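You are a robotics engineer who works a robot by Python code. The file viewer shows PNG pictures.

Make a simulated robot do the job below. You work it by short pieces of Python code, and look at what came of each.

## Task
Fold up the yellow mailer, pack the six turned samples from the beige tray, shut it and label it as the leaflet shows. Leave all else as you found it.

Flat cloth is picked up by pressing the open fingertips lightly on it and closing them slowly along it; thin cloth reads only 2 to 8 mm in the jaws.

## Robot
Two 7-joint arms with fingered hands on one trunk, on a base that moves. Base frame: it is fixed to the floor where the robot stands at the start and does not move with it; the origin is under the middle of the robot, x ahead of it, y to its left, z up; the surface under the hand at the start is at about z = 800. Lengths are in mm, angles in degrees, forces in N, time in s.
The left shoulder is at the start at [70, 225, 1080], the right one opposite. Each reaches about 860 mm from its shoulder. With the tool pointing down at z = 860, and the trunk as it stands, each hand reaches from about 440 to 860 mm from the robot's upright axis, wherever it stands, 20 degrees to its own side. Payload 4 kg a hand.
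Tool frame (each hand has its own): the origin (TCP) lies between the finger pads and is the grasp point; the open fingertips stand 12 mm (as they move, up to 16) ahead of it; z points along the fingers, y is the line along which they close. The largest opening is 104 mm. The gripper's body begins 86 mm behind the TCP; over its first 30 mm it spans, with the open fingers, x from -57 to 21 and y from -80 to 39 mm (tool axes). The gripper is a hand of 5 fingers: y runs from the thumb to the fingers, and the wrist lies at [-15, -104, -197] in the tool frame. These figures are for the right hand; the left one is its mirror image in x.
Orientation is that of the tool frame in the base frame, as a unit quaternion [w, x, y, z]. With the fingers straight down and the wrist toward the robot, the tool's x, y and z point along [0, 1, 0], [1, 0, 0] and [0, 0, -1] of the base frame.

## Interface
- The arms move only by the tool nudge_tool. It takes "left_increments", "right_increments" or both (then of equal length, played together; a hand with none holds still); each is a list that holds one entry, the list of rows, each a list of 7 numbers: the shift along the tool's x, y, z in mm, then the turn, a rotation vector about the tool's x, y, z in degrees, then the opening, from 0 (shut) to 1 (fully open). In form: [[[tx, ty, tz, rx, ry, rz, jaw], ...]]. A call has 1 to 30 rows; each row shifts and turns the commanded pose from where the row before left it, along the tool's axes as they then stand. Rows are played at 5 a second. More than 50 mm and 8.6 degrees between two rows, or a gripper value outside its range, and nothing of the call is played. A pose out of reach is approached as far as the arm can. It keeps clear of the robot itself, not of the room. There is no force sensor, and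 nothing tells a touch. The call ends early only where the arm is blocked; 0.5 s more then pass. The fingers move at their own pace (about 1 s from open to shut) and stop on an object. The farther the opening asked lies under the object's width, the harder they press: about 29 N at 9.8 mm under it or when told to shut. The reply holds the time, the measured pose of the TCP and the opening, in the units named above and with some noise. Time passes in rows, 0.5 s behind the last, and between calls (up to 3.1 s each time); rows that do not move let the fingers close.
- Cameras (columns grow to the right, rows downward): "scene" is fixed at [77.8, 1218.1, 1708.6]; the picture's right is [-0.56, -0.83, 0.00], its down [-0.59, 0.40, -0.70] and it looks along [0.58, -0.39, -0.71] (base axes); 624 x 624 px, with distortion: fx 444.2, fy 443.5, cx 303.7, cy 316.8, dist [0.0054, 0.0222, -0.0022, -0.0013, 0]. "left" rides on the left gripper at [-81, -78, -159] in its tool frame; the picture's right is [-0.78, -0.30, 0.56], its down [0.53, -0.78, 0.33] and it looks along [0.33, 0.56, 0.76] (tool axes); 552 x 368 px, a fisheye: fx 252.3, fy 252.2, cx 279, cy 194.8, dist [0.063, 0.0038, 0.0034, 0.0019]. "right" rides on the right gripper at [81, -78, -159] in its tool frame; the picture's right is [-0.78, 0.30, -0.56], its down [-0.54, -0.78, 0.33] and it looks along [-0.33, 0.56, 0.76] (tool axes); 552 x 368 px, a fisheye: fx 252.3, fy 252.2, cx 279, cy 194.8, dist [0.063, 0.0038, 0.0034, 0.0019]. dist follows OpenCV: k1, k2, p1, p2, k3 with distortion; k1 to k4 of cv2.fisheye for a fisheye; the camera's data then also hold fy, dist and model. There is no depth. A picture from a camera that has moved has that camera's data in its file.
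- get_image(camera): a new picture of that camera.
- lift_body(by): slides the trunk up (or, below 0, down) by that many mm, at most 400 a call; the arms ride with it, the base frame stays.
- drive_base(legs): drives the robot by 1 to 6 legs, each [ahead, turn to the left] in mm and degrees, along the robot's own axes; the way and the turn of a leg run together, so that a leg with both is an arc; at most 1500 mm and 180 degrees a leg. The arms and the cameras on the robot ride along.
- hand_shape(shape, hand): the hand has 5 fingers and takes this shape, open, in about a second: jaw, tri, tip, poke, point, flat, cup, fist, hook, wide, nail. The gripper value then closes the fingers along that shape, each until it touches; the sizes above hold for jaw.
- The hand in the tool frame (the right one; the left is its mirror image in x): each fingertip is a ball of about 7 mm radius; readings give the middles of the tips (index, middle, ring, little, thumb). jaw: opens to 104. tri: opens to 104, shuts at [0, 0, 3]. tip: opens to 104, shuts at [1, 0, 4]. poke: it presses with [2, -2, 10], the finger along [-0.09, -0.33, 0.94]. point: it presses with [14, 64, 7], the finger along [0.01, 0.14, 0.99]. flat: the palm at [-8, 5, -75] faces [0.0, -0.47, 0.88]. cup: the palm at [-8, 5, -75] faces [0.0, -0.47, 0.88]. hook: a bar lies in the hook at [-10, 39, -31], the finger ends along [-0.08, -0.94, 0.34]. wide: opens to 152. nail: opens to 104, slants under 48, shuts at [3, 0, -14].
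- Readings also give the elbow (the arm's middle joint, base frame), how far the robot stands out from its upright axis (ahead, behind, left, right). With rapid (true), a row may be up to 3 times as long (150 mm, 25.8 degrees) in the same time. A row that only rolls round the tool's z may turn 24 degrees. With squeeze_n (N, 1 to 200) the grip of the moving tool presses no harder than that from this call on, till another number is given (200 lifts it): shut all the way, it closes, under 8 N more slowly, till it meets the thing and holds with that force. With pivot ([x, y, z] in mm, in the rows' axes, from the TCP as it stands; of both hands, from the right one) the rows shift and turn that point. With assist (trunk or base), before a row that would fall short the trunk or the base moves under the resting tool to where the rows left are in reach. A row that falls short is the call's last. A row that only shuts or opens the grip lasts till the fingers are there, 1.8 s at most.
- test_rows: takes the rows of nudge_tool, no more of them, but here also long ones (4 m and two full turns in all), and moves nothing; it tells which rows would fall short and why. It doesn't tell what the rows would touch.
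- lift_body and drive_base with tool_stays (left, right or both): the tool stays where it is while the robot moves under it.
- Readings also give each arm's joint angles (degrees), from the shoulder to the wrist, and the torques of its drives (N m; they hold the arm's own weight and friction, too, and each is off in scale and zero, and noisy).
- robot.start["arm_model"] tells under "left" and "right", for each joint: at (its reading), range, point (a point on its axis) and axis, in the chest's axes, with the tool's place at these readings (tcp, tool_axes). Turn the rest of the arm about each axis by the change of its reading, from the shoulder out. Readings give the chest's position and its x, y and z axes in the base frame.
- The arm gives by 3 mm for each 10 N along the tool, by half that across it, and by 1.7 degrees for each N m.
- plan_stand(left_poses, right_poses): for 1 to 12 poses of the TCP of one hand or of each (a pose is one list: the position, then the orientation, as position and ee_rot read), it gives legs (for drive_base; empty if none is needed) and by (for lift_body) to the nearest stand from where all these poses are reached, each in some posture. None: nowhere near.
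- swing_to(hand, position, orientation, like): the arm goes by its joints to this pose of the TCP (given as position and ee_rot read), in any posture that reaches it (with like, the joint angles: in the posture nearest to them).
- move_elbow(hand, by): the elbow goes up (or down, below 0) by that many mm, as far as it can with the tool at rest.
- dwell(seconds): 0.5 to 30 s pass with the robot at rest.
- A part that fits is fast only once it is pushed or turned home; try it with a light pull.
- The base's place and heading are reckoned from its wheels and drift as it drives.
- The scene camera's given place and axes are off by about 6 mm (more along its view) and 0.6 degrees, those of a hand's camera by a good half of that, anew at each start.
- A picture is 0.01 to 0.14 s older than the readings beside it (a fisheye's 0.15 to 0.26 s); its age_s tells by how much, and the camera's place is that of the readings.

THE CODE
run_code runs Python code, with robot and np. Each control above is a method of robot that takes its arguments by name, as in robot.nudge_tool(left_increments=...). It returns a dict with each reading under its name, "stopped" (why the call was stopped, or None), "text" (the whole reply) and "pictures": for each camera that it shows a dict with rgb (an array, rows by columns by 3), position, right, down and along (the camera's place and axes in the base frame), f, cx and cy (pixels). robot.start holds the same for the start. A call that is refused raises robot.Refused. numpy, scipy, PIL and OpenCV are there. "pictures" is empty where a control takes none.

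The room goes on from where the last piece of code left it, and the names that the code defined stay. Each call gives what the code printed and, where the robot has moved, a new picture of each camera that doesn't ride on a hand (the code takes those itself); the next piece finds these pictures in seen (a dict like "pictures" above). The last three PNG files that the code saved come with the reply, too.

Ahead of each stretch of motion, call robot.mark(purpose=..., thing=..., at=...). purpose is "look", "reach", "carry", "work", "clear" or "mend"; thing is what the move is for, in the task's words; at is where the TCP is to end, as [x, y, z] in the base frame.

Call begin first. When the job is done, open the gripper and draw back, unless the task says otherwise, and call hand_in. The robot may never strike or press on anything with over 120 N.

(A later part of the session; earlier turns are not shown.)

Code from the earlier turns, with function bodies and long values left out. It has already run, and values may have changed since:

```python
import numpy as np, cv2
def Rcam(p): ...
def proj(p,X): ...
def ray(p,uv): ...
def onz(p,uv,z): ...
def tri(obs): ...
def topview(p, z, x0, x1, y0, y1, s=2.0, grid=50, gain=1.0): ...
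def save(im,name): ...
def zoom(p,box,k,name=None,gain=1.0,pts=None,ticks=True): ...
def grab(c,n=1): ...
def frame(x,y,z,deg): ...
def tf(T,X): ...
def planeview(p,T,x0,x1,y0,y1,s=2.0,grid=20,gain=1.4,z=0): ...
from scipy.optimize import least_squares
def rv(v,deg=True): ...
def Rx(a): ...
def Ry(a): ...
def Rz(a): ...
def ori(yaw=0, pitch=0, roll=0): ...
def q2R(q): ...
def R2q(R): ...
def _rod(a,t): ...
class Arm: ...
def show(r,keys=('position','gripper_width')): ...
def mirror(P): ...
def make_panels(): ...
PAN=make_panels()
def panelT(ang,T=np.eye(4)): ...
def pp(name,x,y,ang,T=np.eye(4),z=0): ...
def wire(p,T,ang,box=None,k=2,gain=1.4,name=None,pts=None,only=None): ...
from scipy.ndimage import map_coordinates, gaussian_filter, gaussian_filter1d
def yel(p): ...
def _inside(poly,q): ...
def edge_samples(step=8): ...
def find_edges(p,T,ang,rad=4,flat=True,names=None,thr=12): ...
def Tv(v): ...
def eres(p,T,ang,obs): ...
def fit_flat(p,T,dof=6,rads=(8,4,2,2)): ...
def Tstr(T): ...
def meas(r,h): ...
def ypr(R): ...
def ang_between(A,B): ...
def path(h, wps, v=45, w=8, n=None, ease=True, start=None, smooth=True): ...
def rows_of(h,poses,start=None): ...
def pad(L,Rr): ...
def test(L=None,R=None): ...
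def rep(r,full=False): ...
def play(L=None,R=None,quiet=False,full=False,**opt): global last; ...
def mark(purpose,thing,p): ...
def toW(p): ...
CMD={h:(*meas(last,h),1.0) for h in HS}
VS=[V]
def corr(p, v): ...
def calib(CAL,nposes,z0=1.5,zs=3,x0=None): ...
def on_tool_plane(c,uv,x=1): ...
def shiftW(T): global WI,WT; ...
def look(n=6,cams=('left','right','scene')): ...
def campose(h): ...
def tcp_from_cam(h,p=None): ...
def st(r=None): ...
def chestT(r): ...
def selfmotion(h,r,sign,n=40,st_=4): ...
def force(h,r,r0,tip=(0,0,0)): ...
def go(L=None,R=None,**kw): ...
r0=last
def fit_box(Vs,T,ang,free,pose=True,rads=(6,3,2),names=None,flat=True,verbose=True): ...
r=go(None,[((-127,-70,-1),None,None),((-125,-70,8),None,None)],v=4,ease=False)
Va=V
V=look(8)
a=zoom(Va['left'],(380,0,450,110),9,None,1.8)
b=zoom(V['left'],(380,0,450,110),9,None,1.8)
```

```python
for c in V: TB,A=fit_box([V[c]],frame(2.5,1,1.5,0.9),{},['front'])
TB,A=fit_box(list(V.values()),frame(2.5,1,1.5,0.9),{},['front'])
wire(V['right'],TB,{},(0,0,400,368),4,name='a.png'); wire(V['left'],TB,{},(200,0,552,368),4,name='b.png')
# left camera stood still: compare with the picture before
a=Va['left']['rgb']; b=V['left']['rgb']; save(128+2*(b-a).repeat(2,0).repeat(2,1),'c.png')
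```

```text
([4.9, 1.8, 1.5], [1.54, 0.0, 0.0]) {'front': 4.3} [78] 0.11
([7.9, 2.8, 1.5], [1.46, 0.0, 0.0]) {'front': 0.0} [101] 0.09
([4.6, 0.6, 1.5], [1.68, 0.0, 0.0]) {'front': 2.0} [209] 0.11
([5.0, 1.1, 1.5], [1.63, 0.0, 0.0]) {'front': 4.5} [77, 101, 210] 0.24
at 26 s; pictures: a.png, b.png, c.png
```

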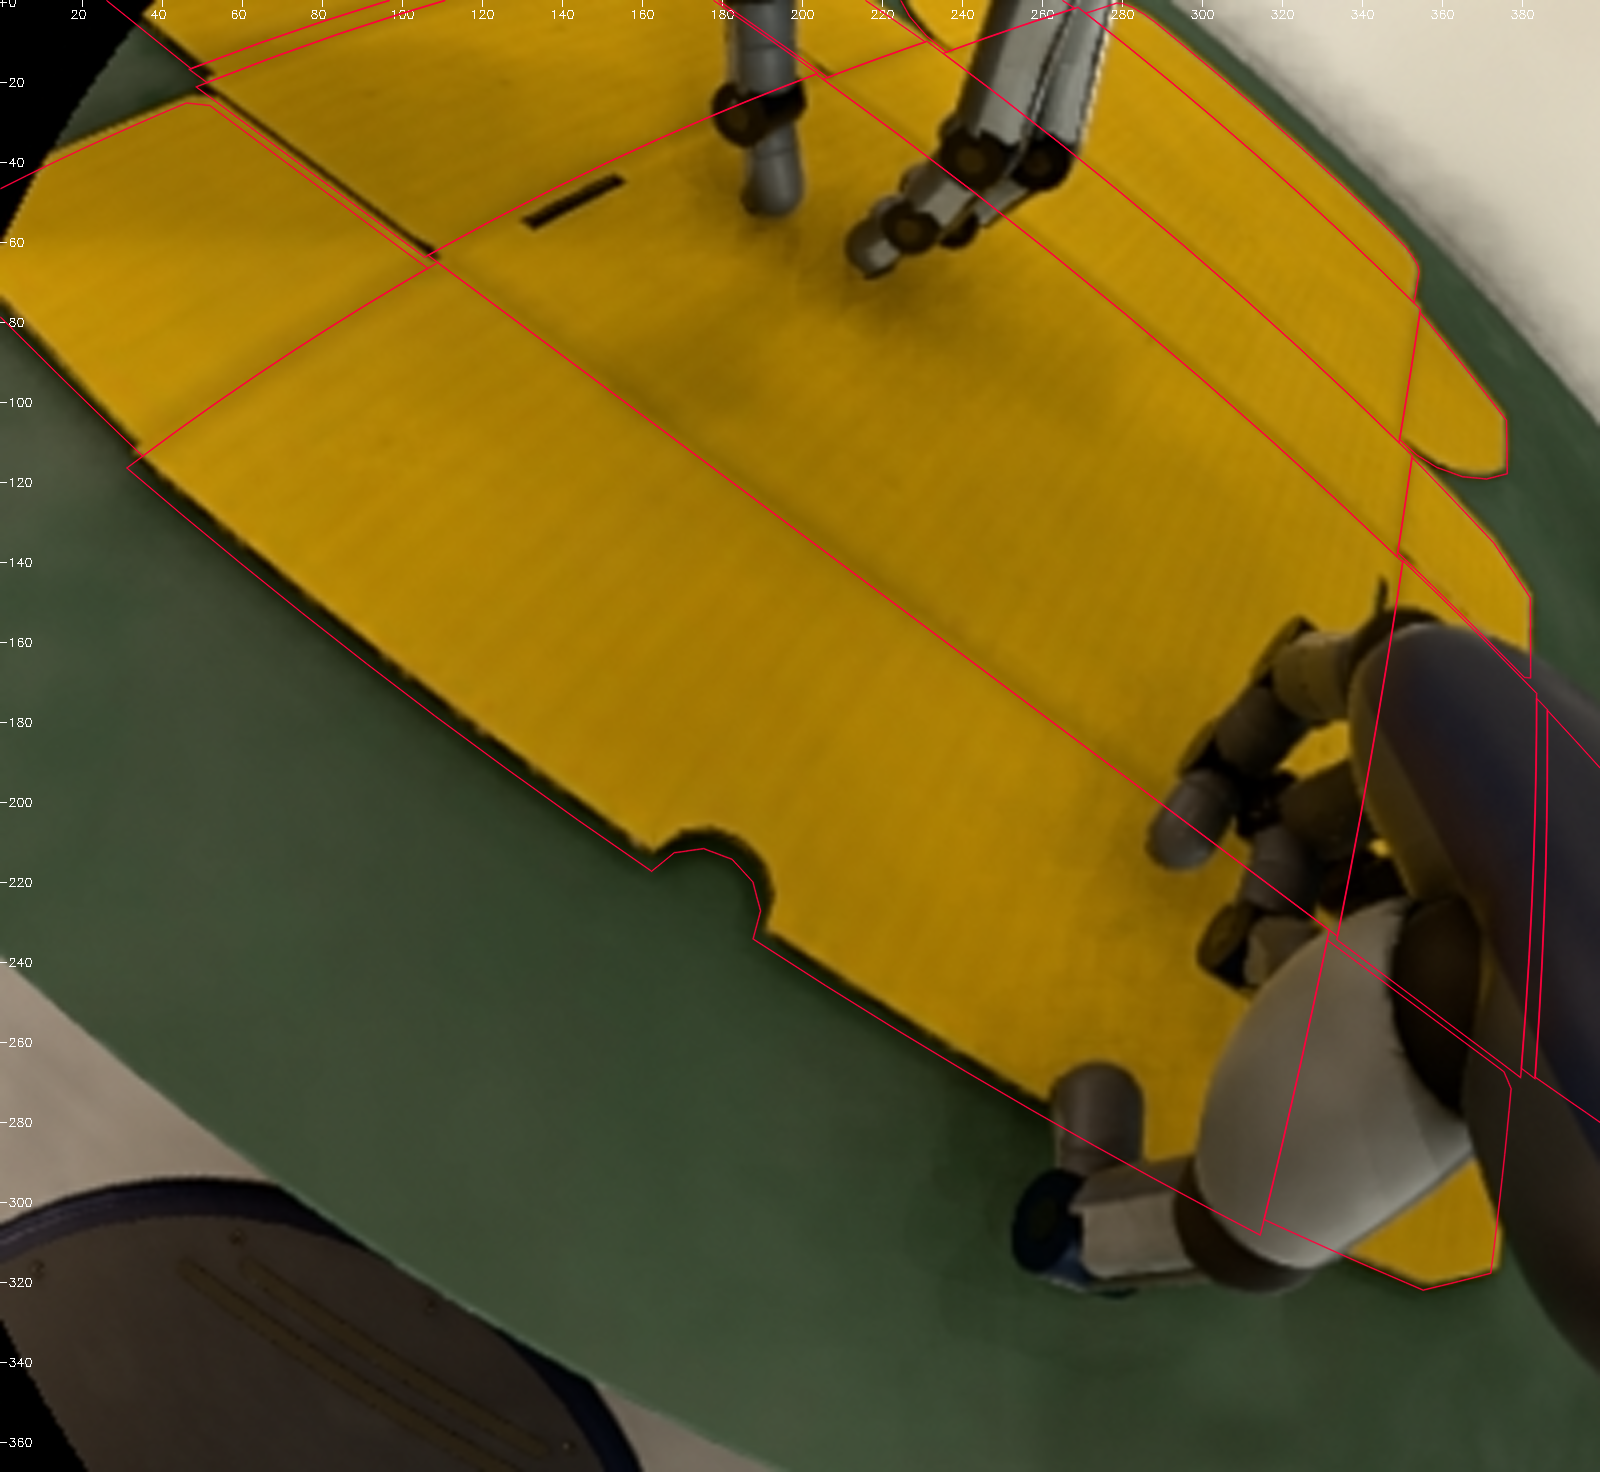

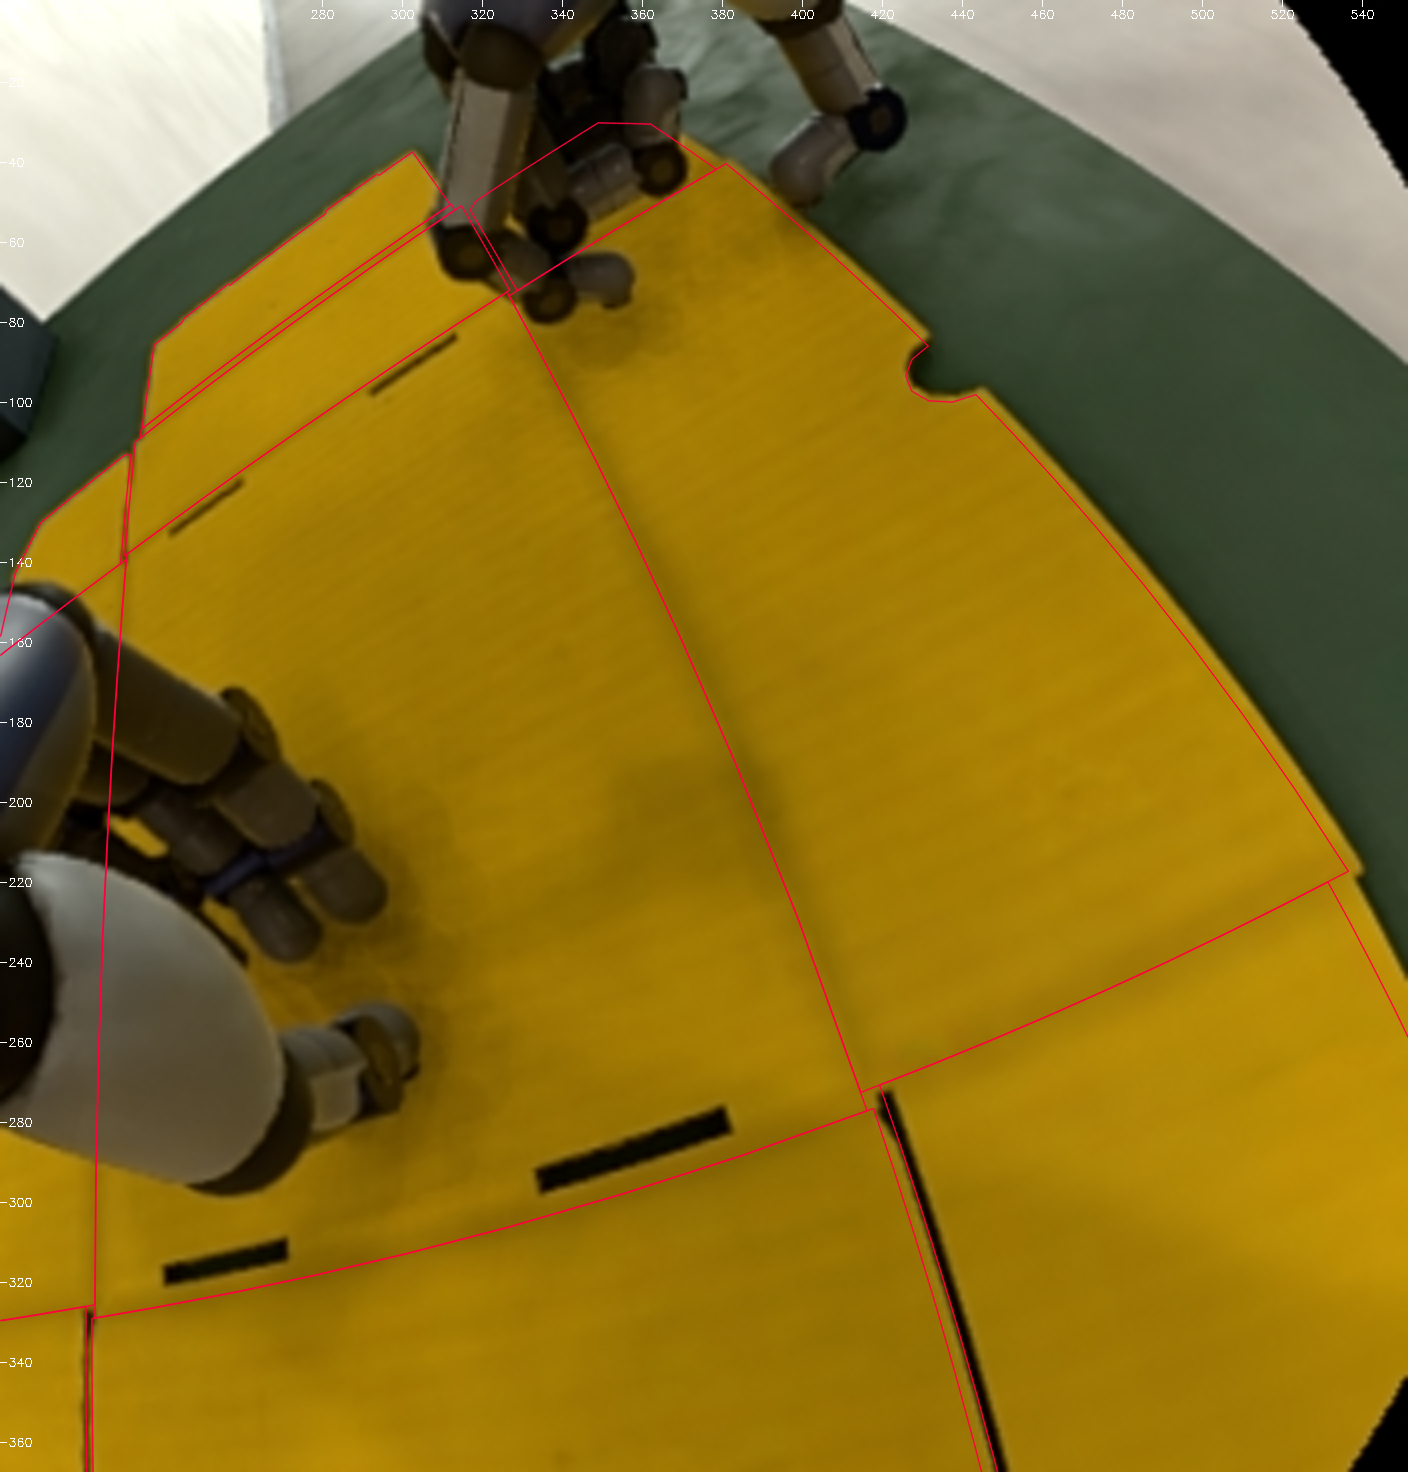

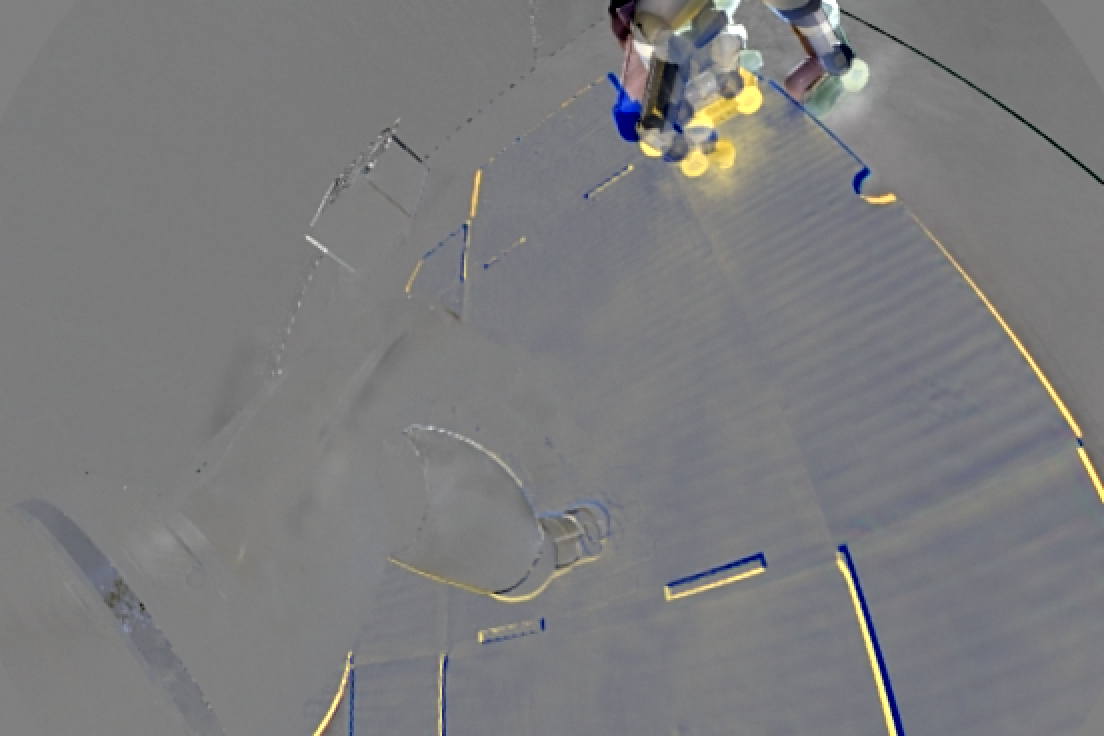

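```python
for a,b in [((162.5,212.3),(445,96.7)),((191,232),(431.7,83)),((33.5,112.5),(540.3,217.8)),((109,64),(420.5,272.5)),((131,55.5),(381.5,279.5)),((154.5,44),(334.5,294.3))]:
    X,e=tri([(V['right'],a),(V['left'],b)]); print(np.round(X,1),np.round(e,1))
X,e=tri([(V['right'],(274,275.5)),(V['left'],(398.5,43.5))]); print('thumb ball',X,e)
```

```text
[-154.8    8.8    5.2] [1.1 1.1]
[-154.6  -13.5    5.2] [1.2 1.2]
[-157.6  123.9    4.1] [1.9 1.9]
[-82.1 125.6   3.1] [1.8 1.8]
[-58.4 122.3   3.4] [1.5 1.5]
[-25.2 122.7   2.9] [1.6 1.6]
thumb ball [-154.58375594  -73.35226659   19.81916521] [1.174948301739369, 1.1738348915514192]
at 26 s; pictures: none, as the robot has not moved
```

```python
src6=r'''
def slot_samples():
    out=[]
    for sx in (1,-1):
        for sy in (1,-1):
            for x in np.arange(29,58,4):
                out.append(('base',np.array([sx*x,sy*123.]),np.array([1.,0]),np.array([0,1.]),'line'))
            out+= [('base',np.array([sx*26.2,sy*123.]),np.array([0,1.]),np.array([sx*1.,0]),'end')]*2
            out+= [('base',np.array([sx*59.3,sy*123.]),np.array([0,1.]),np.array([-sx*1.,0]),'end')]*2
    return out
SS=slot_samples()
def find_slots(p,T,ang,rad=4):
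    Y=gaussian_filter(yel(p),0.6); H,W=Y.shape; obs=[]
    for n,q,d,nr,kind in SS:
        X=tf(T,np.array([[*q,0],[*(q+d),0],[*(q+nr),0]]))
        if (X[0]-p['position'])@p['along']<20: continue
        u=proj(p,X); t=u[1]-u[0]; t/=np.linalg.norm(t); m=np.array([t[1],-t[0]])
        if m@(u[2]-u[0])<0: m=-m
        wpx=abs(m@(u[2]-u[0]))*4
        if not(rad+6<u[0,0]<W-rad-6 and rad+6<u[0,1]<H-rad-6): continue
        if kind=='line':
            ts=np.arange(-rad-wpx/2-3,rad+wpx/2+3.01,0.25)
            pr=map_coordinates(Y,(u[0]+ts[:,None]*m)[:,::-1].T,order=1); top=min(pr[0],pr[-1])
            if top<50 or abs(pr[0]-pr[-1])>0.25*top or pr.min()>0.7*top: continue
            ww=np.maximum(0.85*top-pr,0); obs.append((n,np.array([*q,0.]),u[0]+m*(ww@ts/ww.sum()),m))
        else:
            dd=u[2]-u[0]; dd/=np.linalg.norm(dd)
            ts=np.arange(-rad-2,rad+2.01,0.25); pr=map_coordinates(Y,(u[0]+ts[:,None]*dd)[:,::-1].T,order=1)
            if pr[0]<50 or pr[-1]>0.6*pr[0]: continue
            i=np.argmax(pr<(pr[0]+pr[-1])/2); obs.append((n,np.array([*q,0.]),u[0]+dd*ts[i],dd))
    return obs
def visible(p,T,ang,obs):
    Ts=panelT(ang,T); inv={n:np.linalg.inv(M) for n,M in Ts.items()}; out=[]
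    for o in obs:
        X=tf(Ts[o[0]],o[1]); ok=True
        for n in PAN:
            if n==o[0]: continue
            a=tf(inv[n],p['position']); b=tf(inv[n],X)
            if a[2]*b[2]<0 and abs(b[2])>1:
                c=a+(b-a)*a[2]/(a[2]-b[2])
                if cv2.pointPolygonTest(np.array(PAN[n][3],np.float32),(float(c[0]),float(c[1])),True)>-2: ok=False;break
        if ok: out.append(o)
    return out
def fit_box(Vs,T,ang,free,pose=True,rads=(6,3,2),names=None,flat=True,verbose=True,slots=True,extra=None,cs=1.0):
    ang=dict(ang); nf=len(free); C=np.zeros((len(Vs),6)); sg=np.array([1,1,1,.12,.12,.12])*cs
    sgs=np.array([sg*(0.2 if p['model']!='fisheye' else 1) for p in Vs])
    for rad in rads:
        O=[]
        for p,c in zip(Vs,C):
            pc=corr(p,c); o=find_edges(pc,T,ang,rad,flat=flat,names=names)+(find_slots(pc,T,ang,rad) if slots else [])
            O.append(visible(pc,T,ang,o))
        def mk(v):
            a=dict(ang)
            for i,n in enumerate(free): a[n]=ang.get(n,0)+v[3+i]
            return (T@frame(v[0],v[1],0,v[2]) if pose else T),a
        def f(v):
            TT,a=mk(v); c=v[3+nf:].reshape(-1,6)
            return np.concatenate([eres(corr(p,ci),TT,a,o)/0.5 for p,o,ci in zip(Vs,O,c) if o]+[v[:3+nf]*2e-2,(c/sgs).ravel()])
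        fs=1 if rad<5 else 3
        nres=sum(len(o) for o in O)
        def g(v):
            r=f(v); e=r[:nres]; r[:nres]=np.sign(e)*fs*np.sqrt(np.log1p((e/fs)**2)); return r
        s=least_squares(g,np.r_[np.zeros(3+nf),C.ravel()],max_nfev=25)
        T,ang=mk(s.x); C=s.x[3+nf:].reshape(-1,6)
    if verbose: print(Tstr(T),{k:round(float(v),1) for k,v in ang.items()},[len(o) for o in O],round(float(np.median(np.abs(s.fun[:nres])))*.5,2),np.round(C[:,:3],1).tolist())
    return T,ang
'''
open('u.py','a').write(src6); exec(src6)
for VV,T in [(VS[0],None),(Va,frame(2.5,1,1.5,0.9)),(V,frame(5,1,1.5,1.6))]:
    if T is None: continue
    for c in VV: fit_box([VV[c]],T,{},['front'])
    TB,A=fit_box(list(VV.values()),T,{},['front'])
```

```text
([3.6, 0.8, 1.5], [0.79, 0.0, 0.0]) {'front': 0.5} [121] 0.08 [[-0.2, -0.1, -0.2]]
([5.0, -1.1, 1.5], [1.03, 0.0, 0.0]) {'front': -0.2} [124] 0.19 [[0.2, -0.1, -0.3]]
([2.4, 0.6, 1.5], [0.88, 0.0, 0.0]) {'front': 1.4} [228] 0.09 [[0.0, 0.0, 0.0]]
([3.4, 0.2, 1.5], [0.9, 0.0, 0.0]) {'front': 0.3} [121, 124, 227] 0.13 [[-0.0, -0.7, 0.1], [-0.9, -0.1, -1.6], [-0.0, -0.1, 0.0]]
([3.8, 1.4, 1.5], [1.63, 0.0, 0.0]) {'front': 2.0} [120] 0.09 [[0.5, 0.4, 0.6]]
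([7.4, 0.5, 1.5], [1.7, 0.0, 0.0]) {'front': 0.9} [122] 0.18 [[-0.6, 0.4, 0.7]]
([4.6, 0.4, 1.5], [1.68, 0.0, 0.0]) {'front': 1.9} [224] 0.11 [[-0.0, -0.0, -0.0]]
([5.1, 0.6, 1.5], [1.68, 0.0, 0.0]) {'front': 1.4} [120, 122, 225] 0.15 [[-0.3, 0.4, 1.8], [-1.2, 1.6, -0.7], [-0.0, -0.0, -0.0]]
at 26 s; pictures: none, as the robot has not moved
```

```python
mark('mend','yellow mailer: front wall',(-127,-24,-6))
r=go([((0,80,10),None,None)],[((-137,-45,8),ori(7,5),None),((-138,-24,2),ori(7,5),None),((-137,-24,-6),None,None)],v=14,quiet=True)
print(force('left',r,r0,(0,-15,8)),force('right',r,r0,(0,-24,-7)))
r1=r
mark('work','yellow mailer: front wall',(-127,-24,-6))
for x in [-130,-128,-126.5,-125]:
    r=go(None,[((x,-24,-6),None,None)],quiet=True,v=3.5,ease=False)
    Fl=force('left',r,r0,(0,-15,8)); Fr=force('right',r,r1,(0,-24,-7))
    print(x,Fl,'|',Fr,r['right_fingertips'][4],np.round(meas(r,'right')[0],1))
    if Fr[0]<-3.5: break
st()
Va=V; V=look(8); TB,A=fit_box(list(V.values()),TB,A,['front'])
zoom(V['right'],(220,220,340,340),8,'b.png',1.8); zoom(V['left'],(380,30,480,130),10,'a.png',1.8);
```

```text
[ 1.9  2.4 13.1] [-0.6 -1.3  4.2]
-130 [ 1.1  2.8 12.6] | [-0.6  0.1 -1.9] [0.8, -28.7, -14.6] [-131.2  -23.2   -5.2]
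-128 [ 1.3  2.3 11.9] | [-0.3  0.5 -1.5] [0.8, -28.7, -14.6] [-129.6  -24.6   -4.2]
-126.5 [ 2.2  1.4 11.8] | [-2.2 -0.1  0.4] [0.8, -28.7, -14.6] [-129.3  -24.8   -4.4]
-125 [ 1.7  2.4 12.9] | [-3.7 -0.2  0.6] [0.8, -28.7, -14.6] [-129.1  -24.8   -4.5]
  l cmd [ 0. 80. 10.] cam dev [-0.1  0.4  7.7] rot [ 0.13 -0.5   0.16] meas dev [ 0.2 -0.7  7.7] w 14.6 idx [-6.3, 14.4, 4.0] th [0.1, -16.0, 2.8] tq [6.65, 3.7, 0.83, 2.71, 0.04, -0.52, 0.06]
  r cmd [-125.  -24.   -6.] cam dev [-5.4 -0.6  1.7] rot [ 0.05  0.25 -0.13] meas dev [-4.1 -0.8  1.5] w 41.7 idx [1.3, 28.0, -14.1] th [0.8, -28.7, -14.6] tq [8.56, 3.0, 4.44, -0.64, -0.52, 0.59, 0.01]
([5.0, 0.6, 1.5], [1.67, 0.0, 0.0]) {'front': 0.9} [113, 127, 229] 0.15 [[-0.3, -1.0, 0.9], [-1.3, 0.7, -0.1], [-0.0, -0.0, -0.0]]
at 30 s; pictures: scene, b.png, a.png
```

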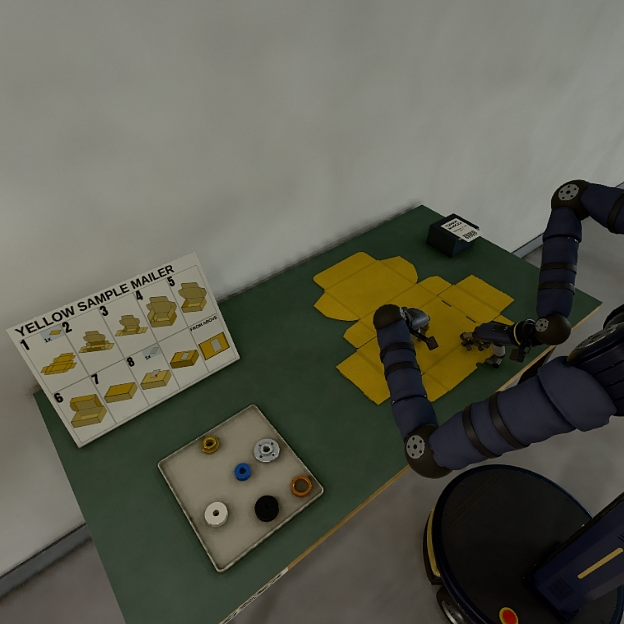

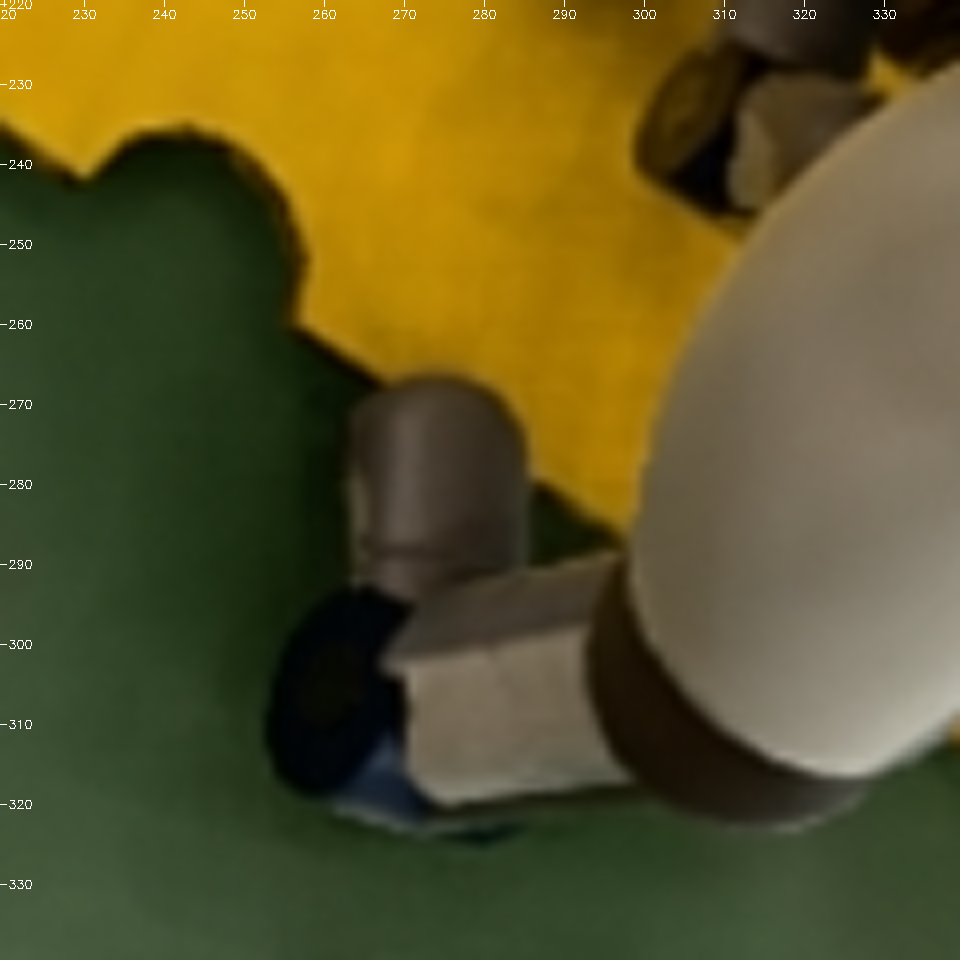

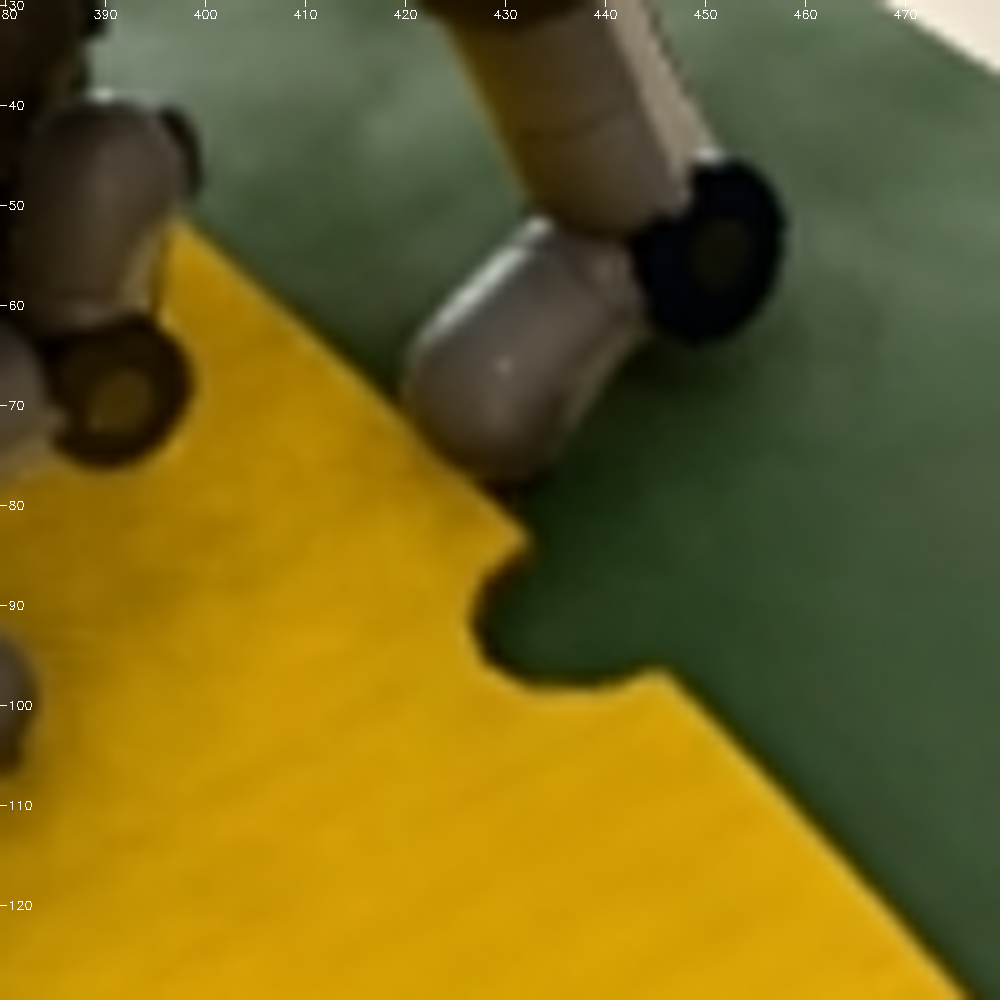

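```python
r=go(None,[((-124.5,-24,3),None,None)],quiet=True,v=2,ease=False); st(); print(force('right',r,r1,(0,-24,-7)))
Va=V; V=look(8); TB,A=fit_box(list(V.values()),TB,{'front':4},['front'])
zoom(V['right'],(220,220,340,340),8,'b.png',1.8); zoom(V['left'],(380,30,480,130),10,'a.png',1.8);
```

```text
l cmd [ 0. 80. 10.] cam dev [ 0.3 -0.1  7.5] rot [ 0.13 -0.47  0.15] meas dev [ 0.5 -1.1  7.4] w 15.7 idx [-6.3, 14.4, 4.0] th [0.1, -16.0, 2.8] tq [6.65, 3.87, 0.91, 2.7, 0.01, -0.54, 0.03]
  r cmd [-124.5  -24.     3. ] cam dev [-2.3 -1.8 -3.3] rot [-0.02  0.   -0.18] meas dev [-1.8 -2.2 -1.3] w 42.2 idx [1.3, 28.0, -14.1] th [0.4, -30.3, -13.4] tq [9.54, 1.35, 6.59, 0.6, -1.0, 0.69, 0.11]
[-2.3 -1.1 -6.6]
([6.7, 0.4, 1.5], [2.17, 0.0, 0.0]) {'front': 3.7} [112, 123, 231] 0.14 [[-0.5, -1.0, 1.0], [-1.0, 0.7, -0.8], [-0.1, -0.0, -0.0]]
at 32 s; pictures: scene, b.png, a.png
```

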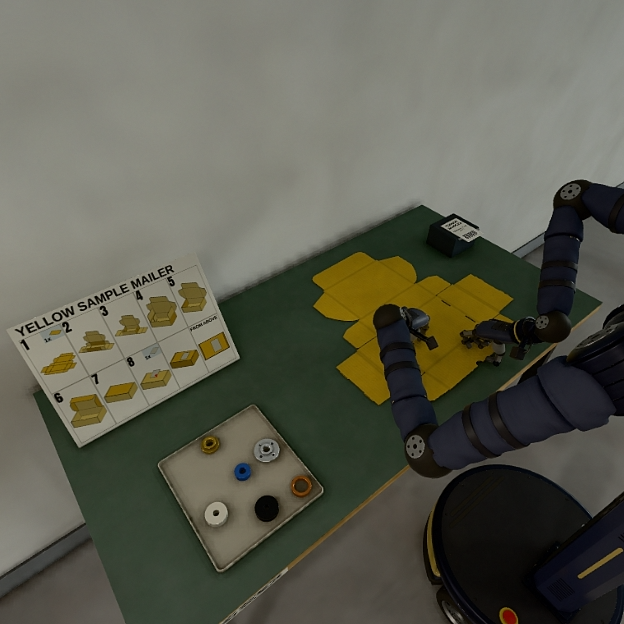

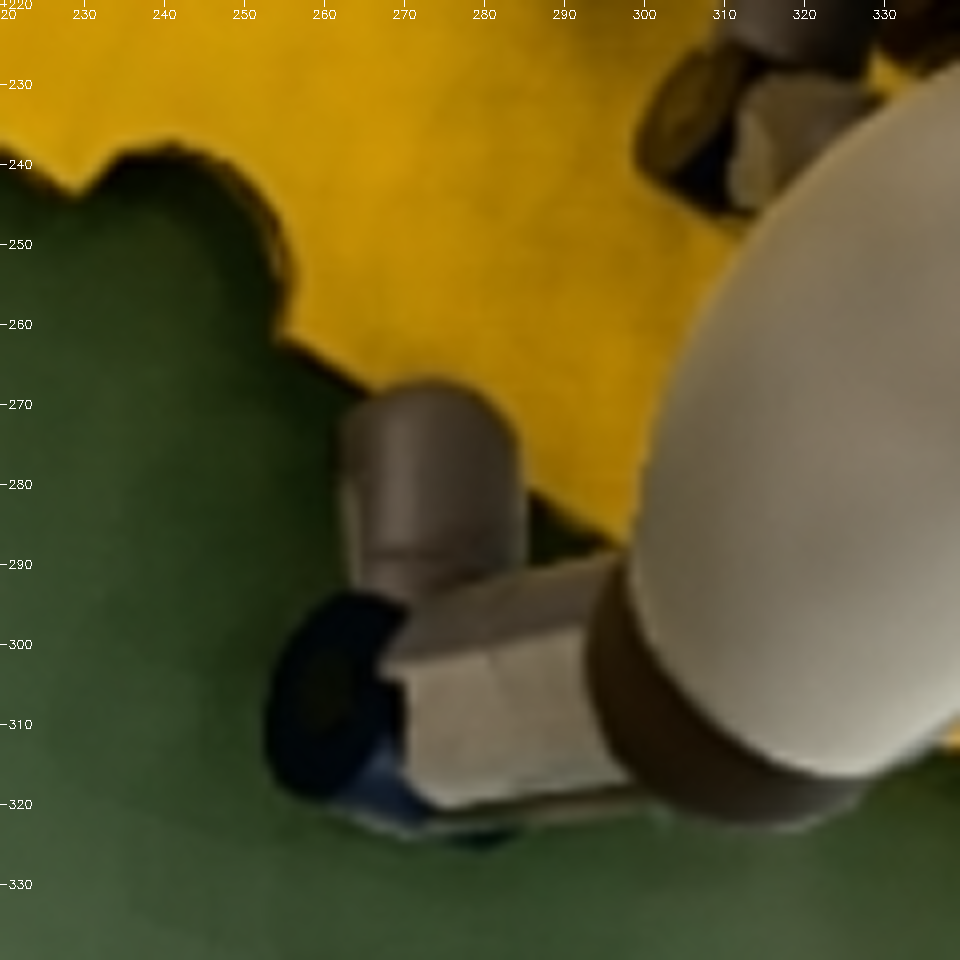

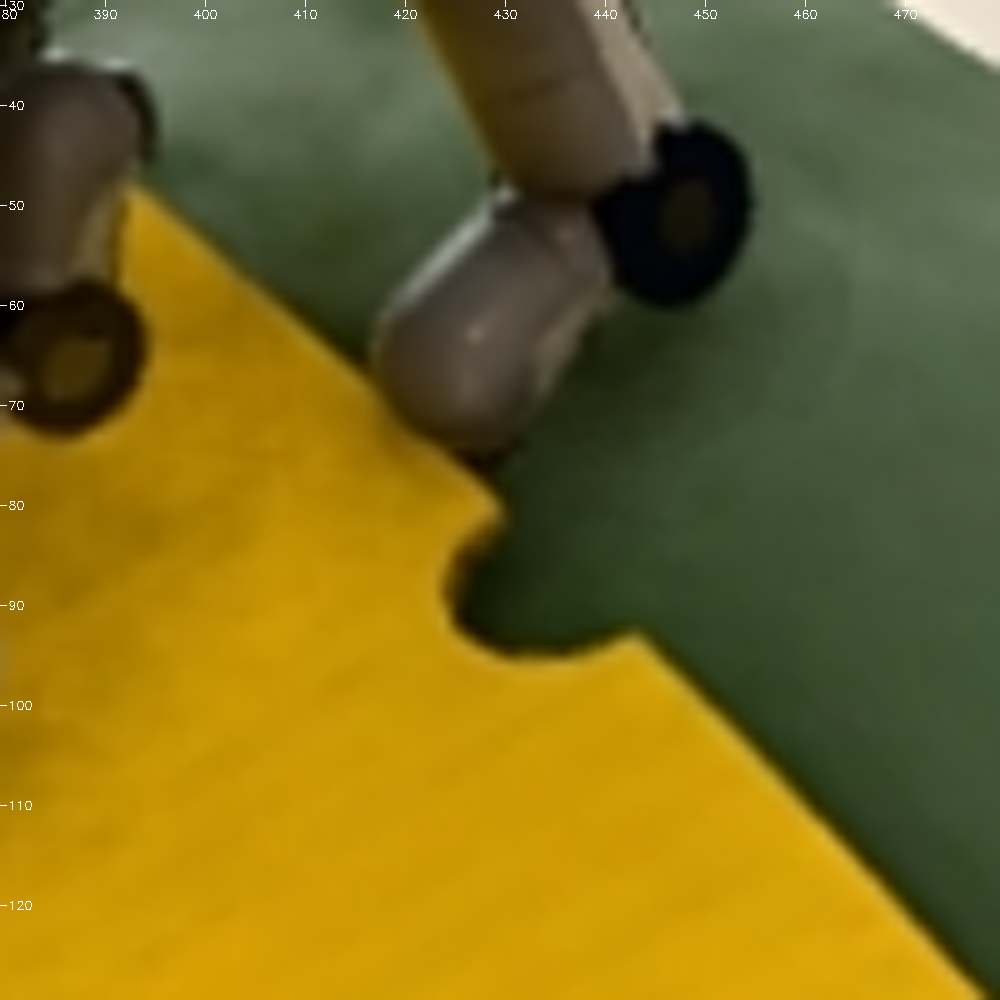

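```python
NAIL=np.array([0.5,-24,-7.5])
def at_tip(tip,Rm,off): return np.array(tip,float)-Rm@np.array(off,float)
print('nail now',CMD['right'][0]+CMD['right'][1]@NAIL,'edge',pp('front',-160,-26,A,TB),'hinge',pp('front',-81.5,-26,A,TB))
hx,hy=pp('front',-81.5,-26,A,TB)[:2]
def arcF(th,r,y): return np.array([hx-r*np.cos(np.radians(th)),y,0.5+r*np.sin(np.radians(th))])
n0=CMD['right'][0]+CMD['right'][1]@NAIL; r_0=np.hypot(n0[0]-hx,n0[2]-.5); th0=np.degrees(np.arctan2(n0[2]-.5,hx-n0[0])); print(r_0,th0)
poses=[]
for u in np.linspace(0,1,8)[1:]:
    Rm=ori(7,5+8*u); poses.append((at_tip(arcF(th0+(27-th0)*u,r_0-2.0*u,n0[1]),Rm,NAIL),Rm,0.4))
r=play(None,poses,quiet=True); st(); print(force('right',r,r1,(0,-24,-7))+[-0.6,-1.3,4.2])
Va=V; V=look(8); TB,A=fit_box(list(V.values()),TB,{'front':24},['front'],rads=(10,5,2))
wire(V['right'],TB,A,(100,150,400,368),4,name='b.png'); zoom(V['left'],(350,0,500,130),8,'a.png',1.8);
```

```text
nail now [-148.94019153  -26.49712327    8.37972241] edge [-152.03299813  -31.67731649    6.56998982] hinge [-73.75309961 -28.71038339   1.5       ]
75.59886782582112 5.982845333414933
  l cmd [ 0. 80. 10.] cam dev [ 1.7 -0.4  7.2] rot [ 0.08 -0.47  0.06] meas dev [ 1.2 -0.4  7.8] w 17.1 idx [-6.3, 14.4, 4.0] th [0.1, -16.0, 2.8] tq [6.43, 3.93, 0.91, 3.16, 0.17, -0.6, 0.07]
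  r cmd [-114.4  -23.9   32. ] cam dev [-2.9 -2.  -1.7] rot [-0.36  0.07  0.2 ] meas dev [-1.1 -1.6 -0.5] w 42.5 idx [1.3, 28.0, -14.1] th [2.0, -28.7, -15.5] tq [9.11, 1.26, 5.93, 0.16, -1.08, 0.87, 0.17]
[-3.1 -3.1 -1.1]
([9.9, 1.3, 1.5], [3.47, 0.0, 0.0]) {'front': 23.5} [103, 137, 223] 0.16 [[0.3, -2.2, 0.0], [-0.4, 0.1, 0.4], [-0.1, 0.1, 0.1]]
at 33 s; pictures: scene, b.png, a.png
```

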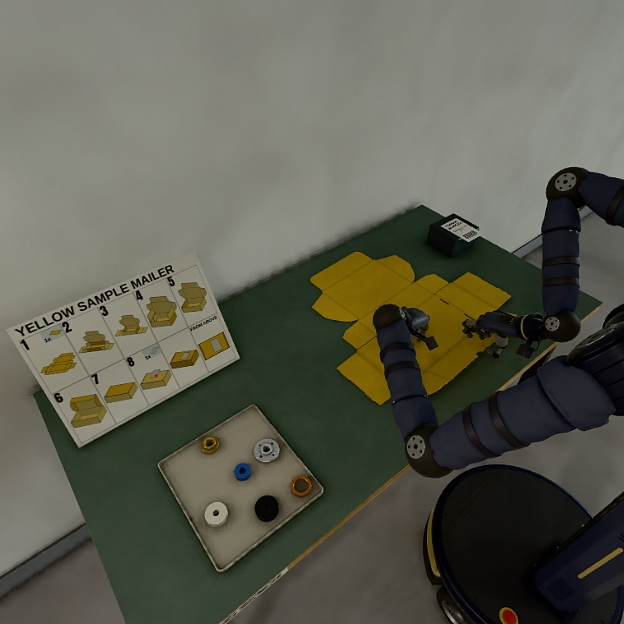

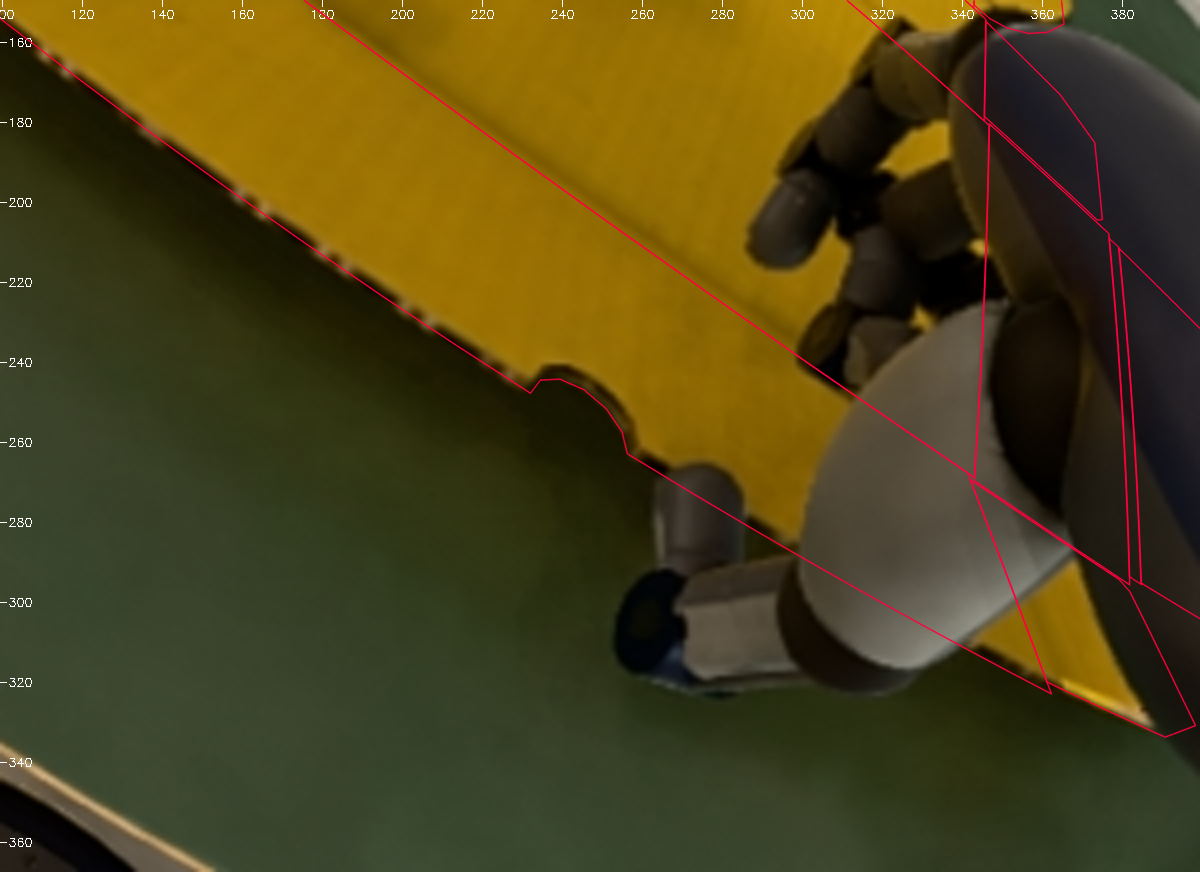

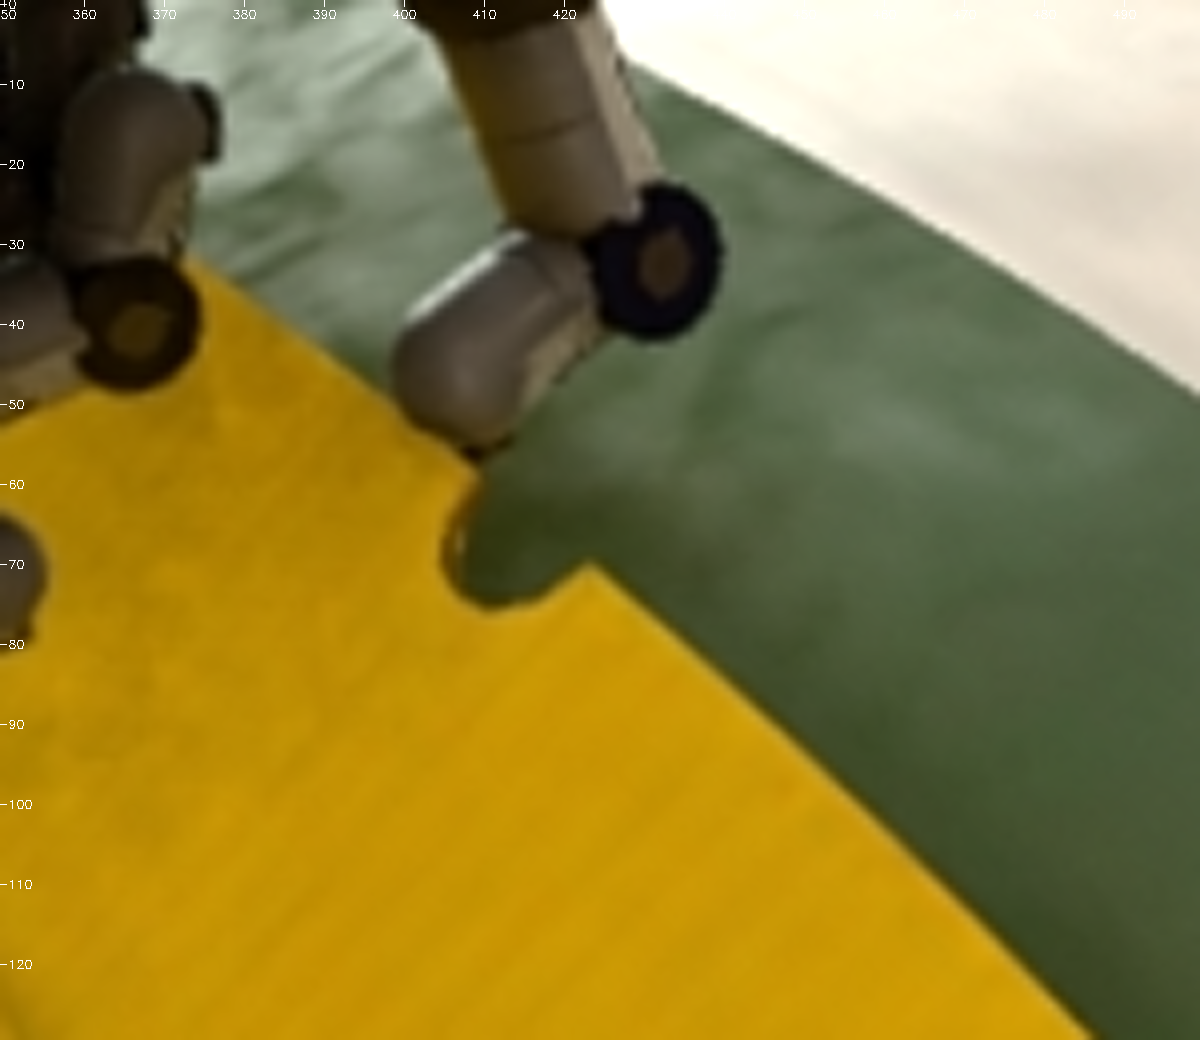

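```python
hx,hy=pp('front',-81.5,-26,A,TB)[:2]
n0=CMD['right'][0]+CMD['right'][1]@NAIL; r_0=np.hypot(n0[0]-hx,n0[2]-.5); th0=np.degrees(np.arctan2(n0[2]-.5,hx-n0[0])); print(r_0,th0)
poses=[]
for u in np.linspace(0,1,6)[1:]:
    Rm=ori(7,13+5*u); poses.append((at_tip(arcF(th0+(50-th0)*u,r_0-0.5*u,n0[1]-2*u),Rm,NAIL),Rm,0.4))
r=play(None,poses,quiet=True); st(); print(force('right',r,r1,(0,-24,-7))+[-0.6,-1.3,4.2])
Va=V; V=look(6); TB,A=fit_box(list(V.values()),TB,{'front':47},['front'],rads=(10,5,2))
wire(V['left'],TB,A,(200,0,552,368),3,name='a.png')
r=go(None,[(at_tip(arcF(48,r_0+13,n0[1]-2),Rm,NAIL),Rm,0.4)],v=7,ease=False,quiet=True); print(force('right',r,r1,(0,-24,-7))+[-0.6,-1.3,4.2])
V=look(6); wire(V['left'],TB,A,(200,0,552,368),3,name='b.png');wire(V['right'],TB,A,None,2,name='c.png');
```

```text
77.11702633032871 25.675833392789855
  l cmd [ 0. 80. 10.] cam dev [ 1.4 -0.   7.3] rot [ 0.1  -0.45  0.05] meas dev [0.9 0.1 7.8] w 15.1 idx [-6.3, 14.4, 4.0] th [0.3, -15.7, 3.1] tq [6.89, 4.04, 0.84, 2.99, 0.09, -0.65, 0.06]
  r cmd [-94.1 -25.9  59.5] cam dev [-2.2 -1.8 -2.9] rot [-0.08  0.32  0.28] meas dev [-0.9 -1.  -2.1] w 42.5 idx [1.3, 28.0, -14.1] th [3.7, -29.4, -15.1] tq [9.81, 2.76, 5.33, -0.27, -1.04, 0.96, 0.18]
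[-4.  -2.8 -0.4]
([12.2, -0.1, 1.5], [3.73, 0.0, 0.0]) {'front': 47.5} [100, 129, 217] 0.16 [[-0.4, -2.2, 0.4], [-1.3, 0.5, -0.0], [-0.1, -0.1, -0.1]]
[-1.4 -1.6  2. ]
at 36 s; pictures: scene, a.png, b.png, c.png
```

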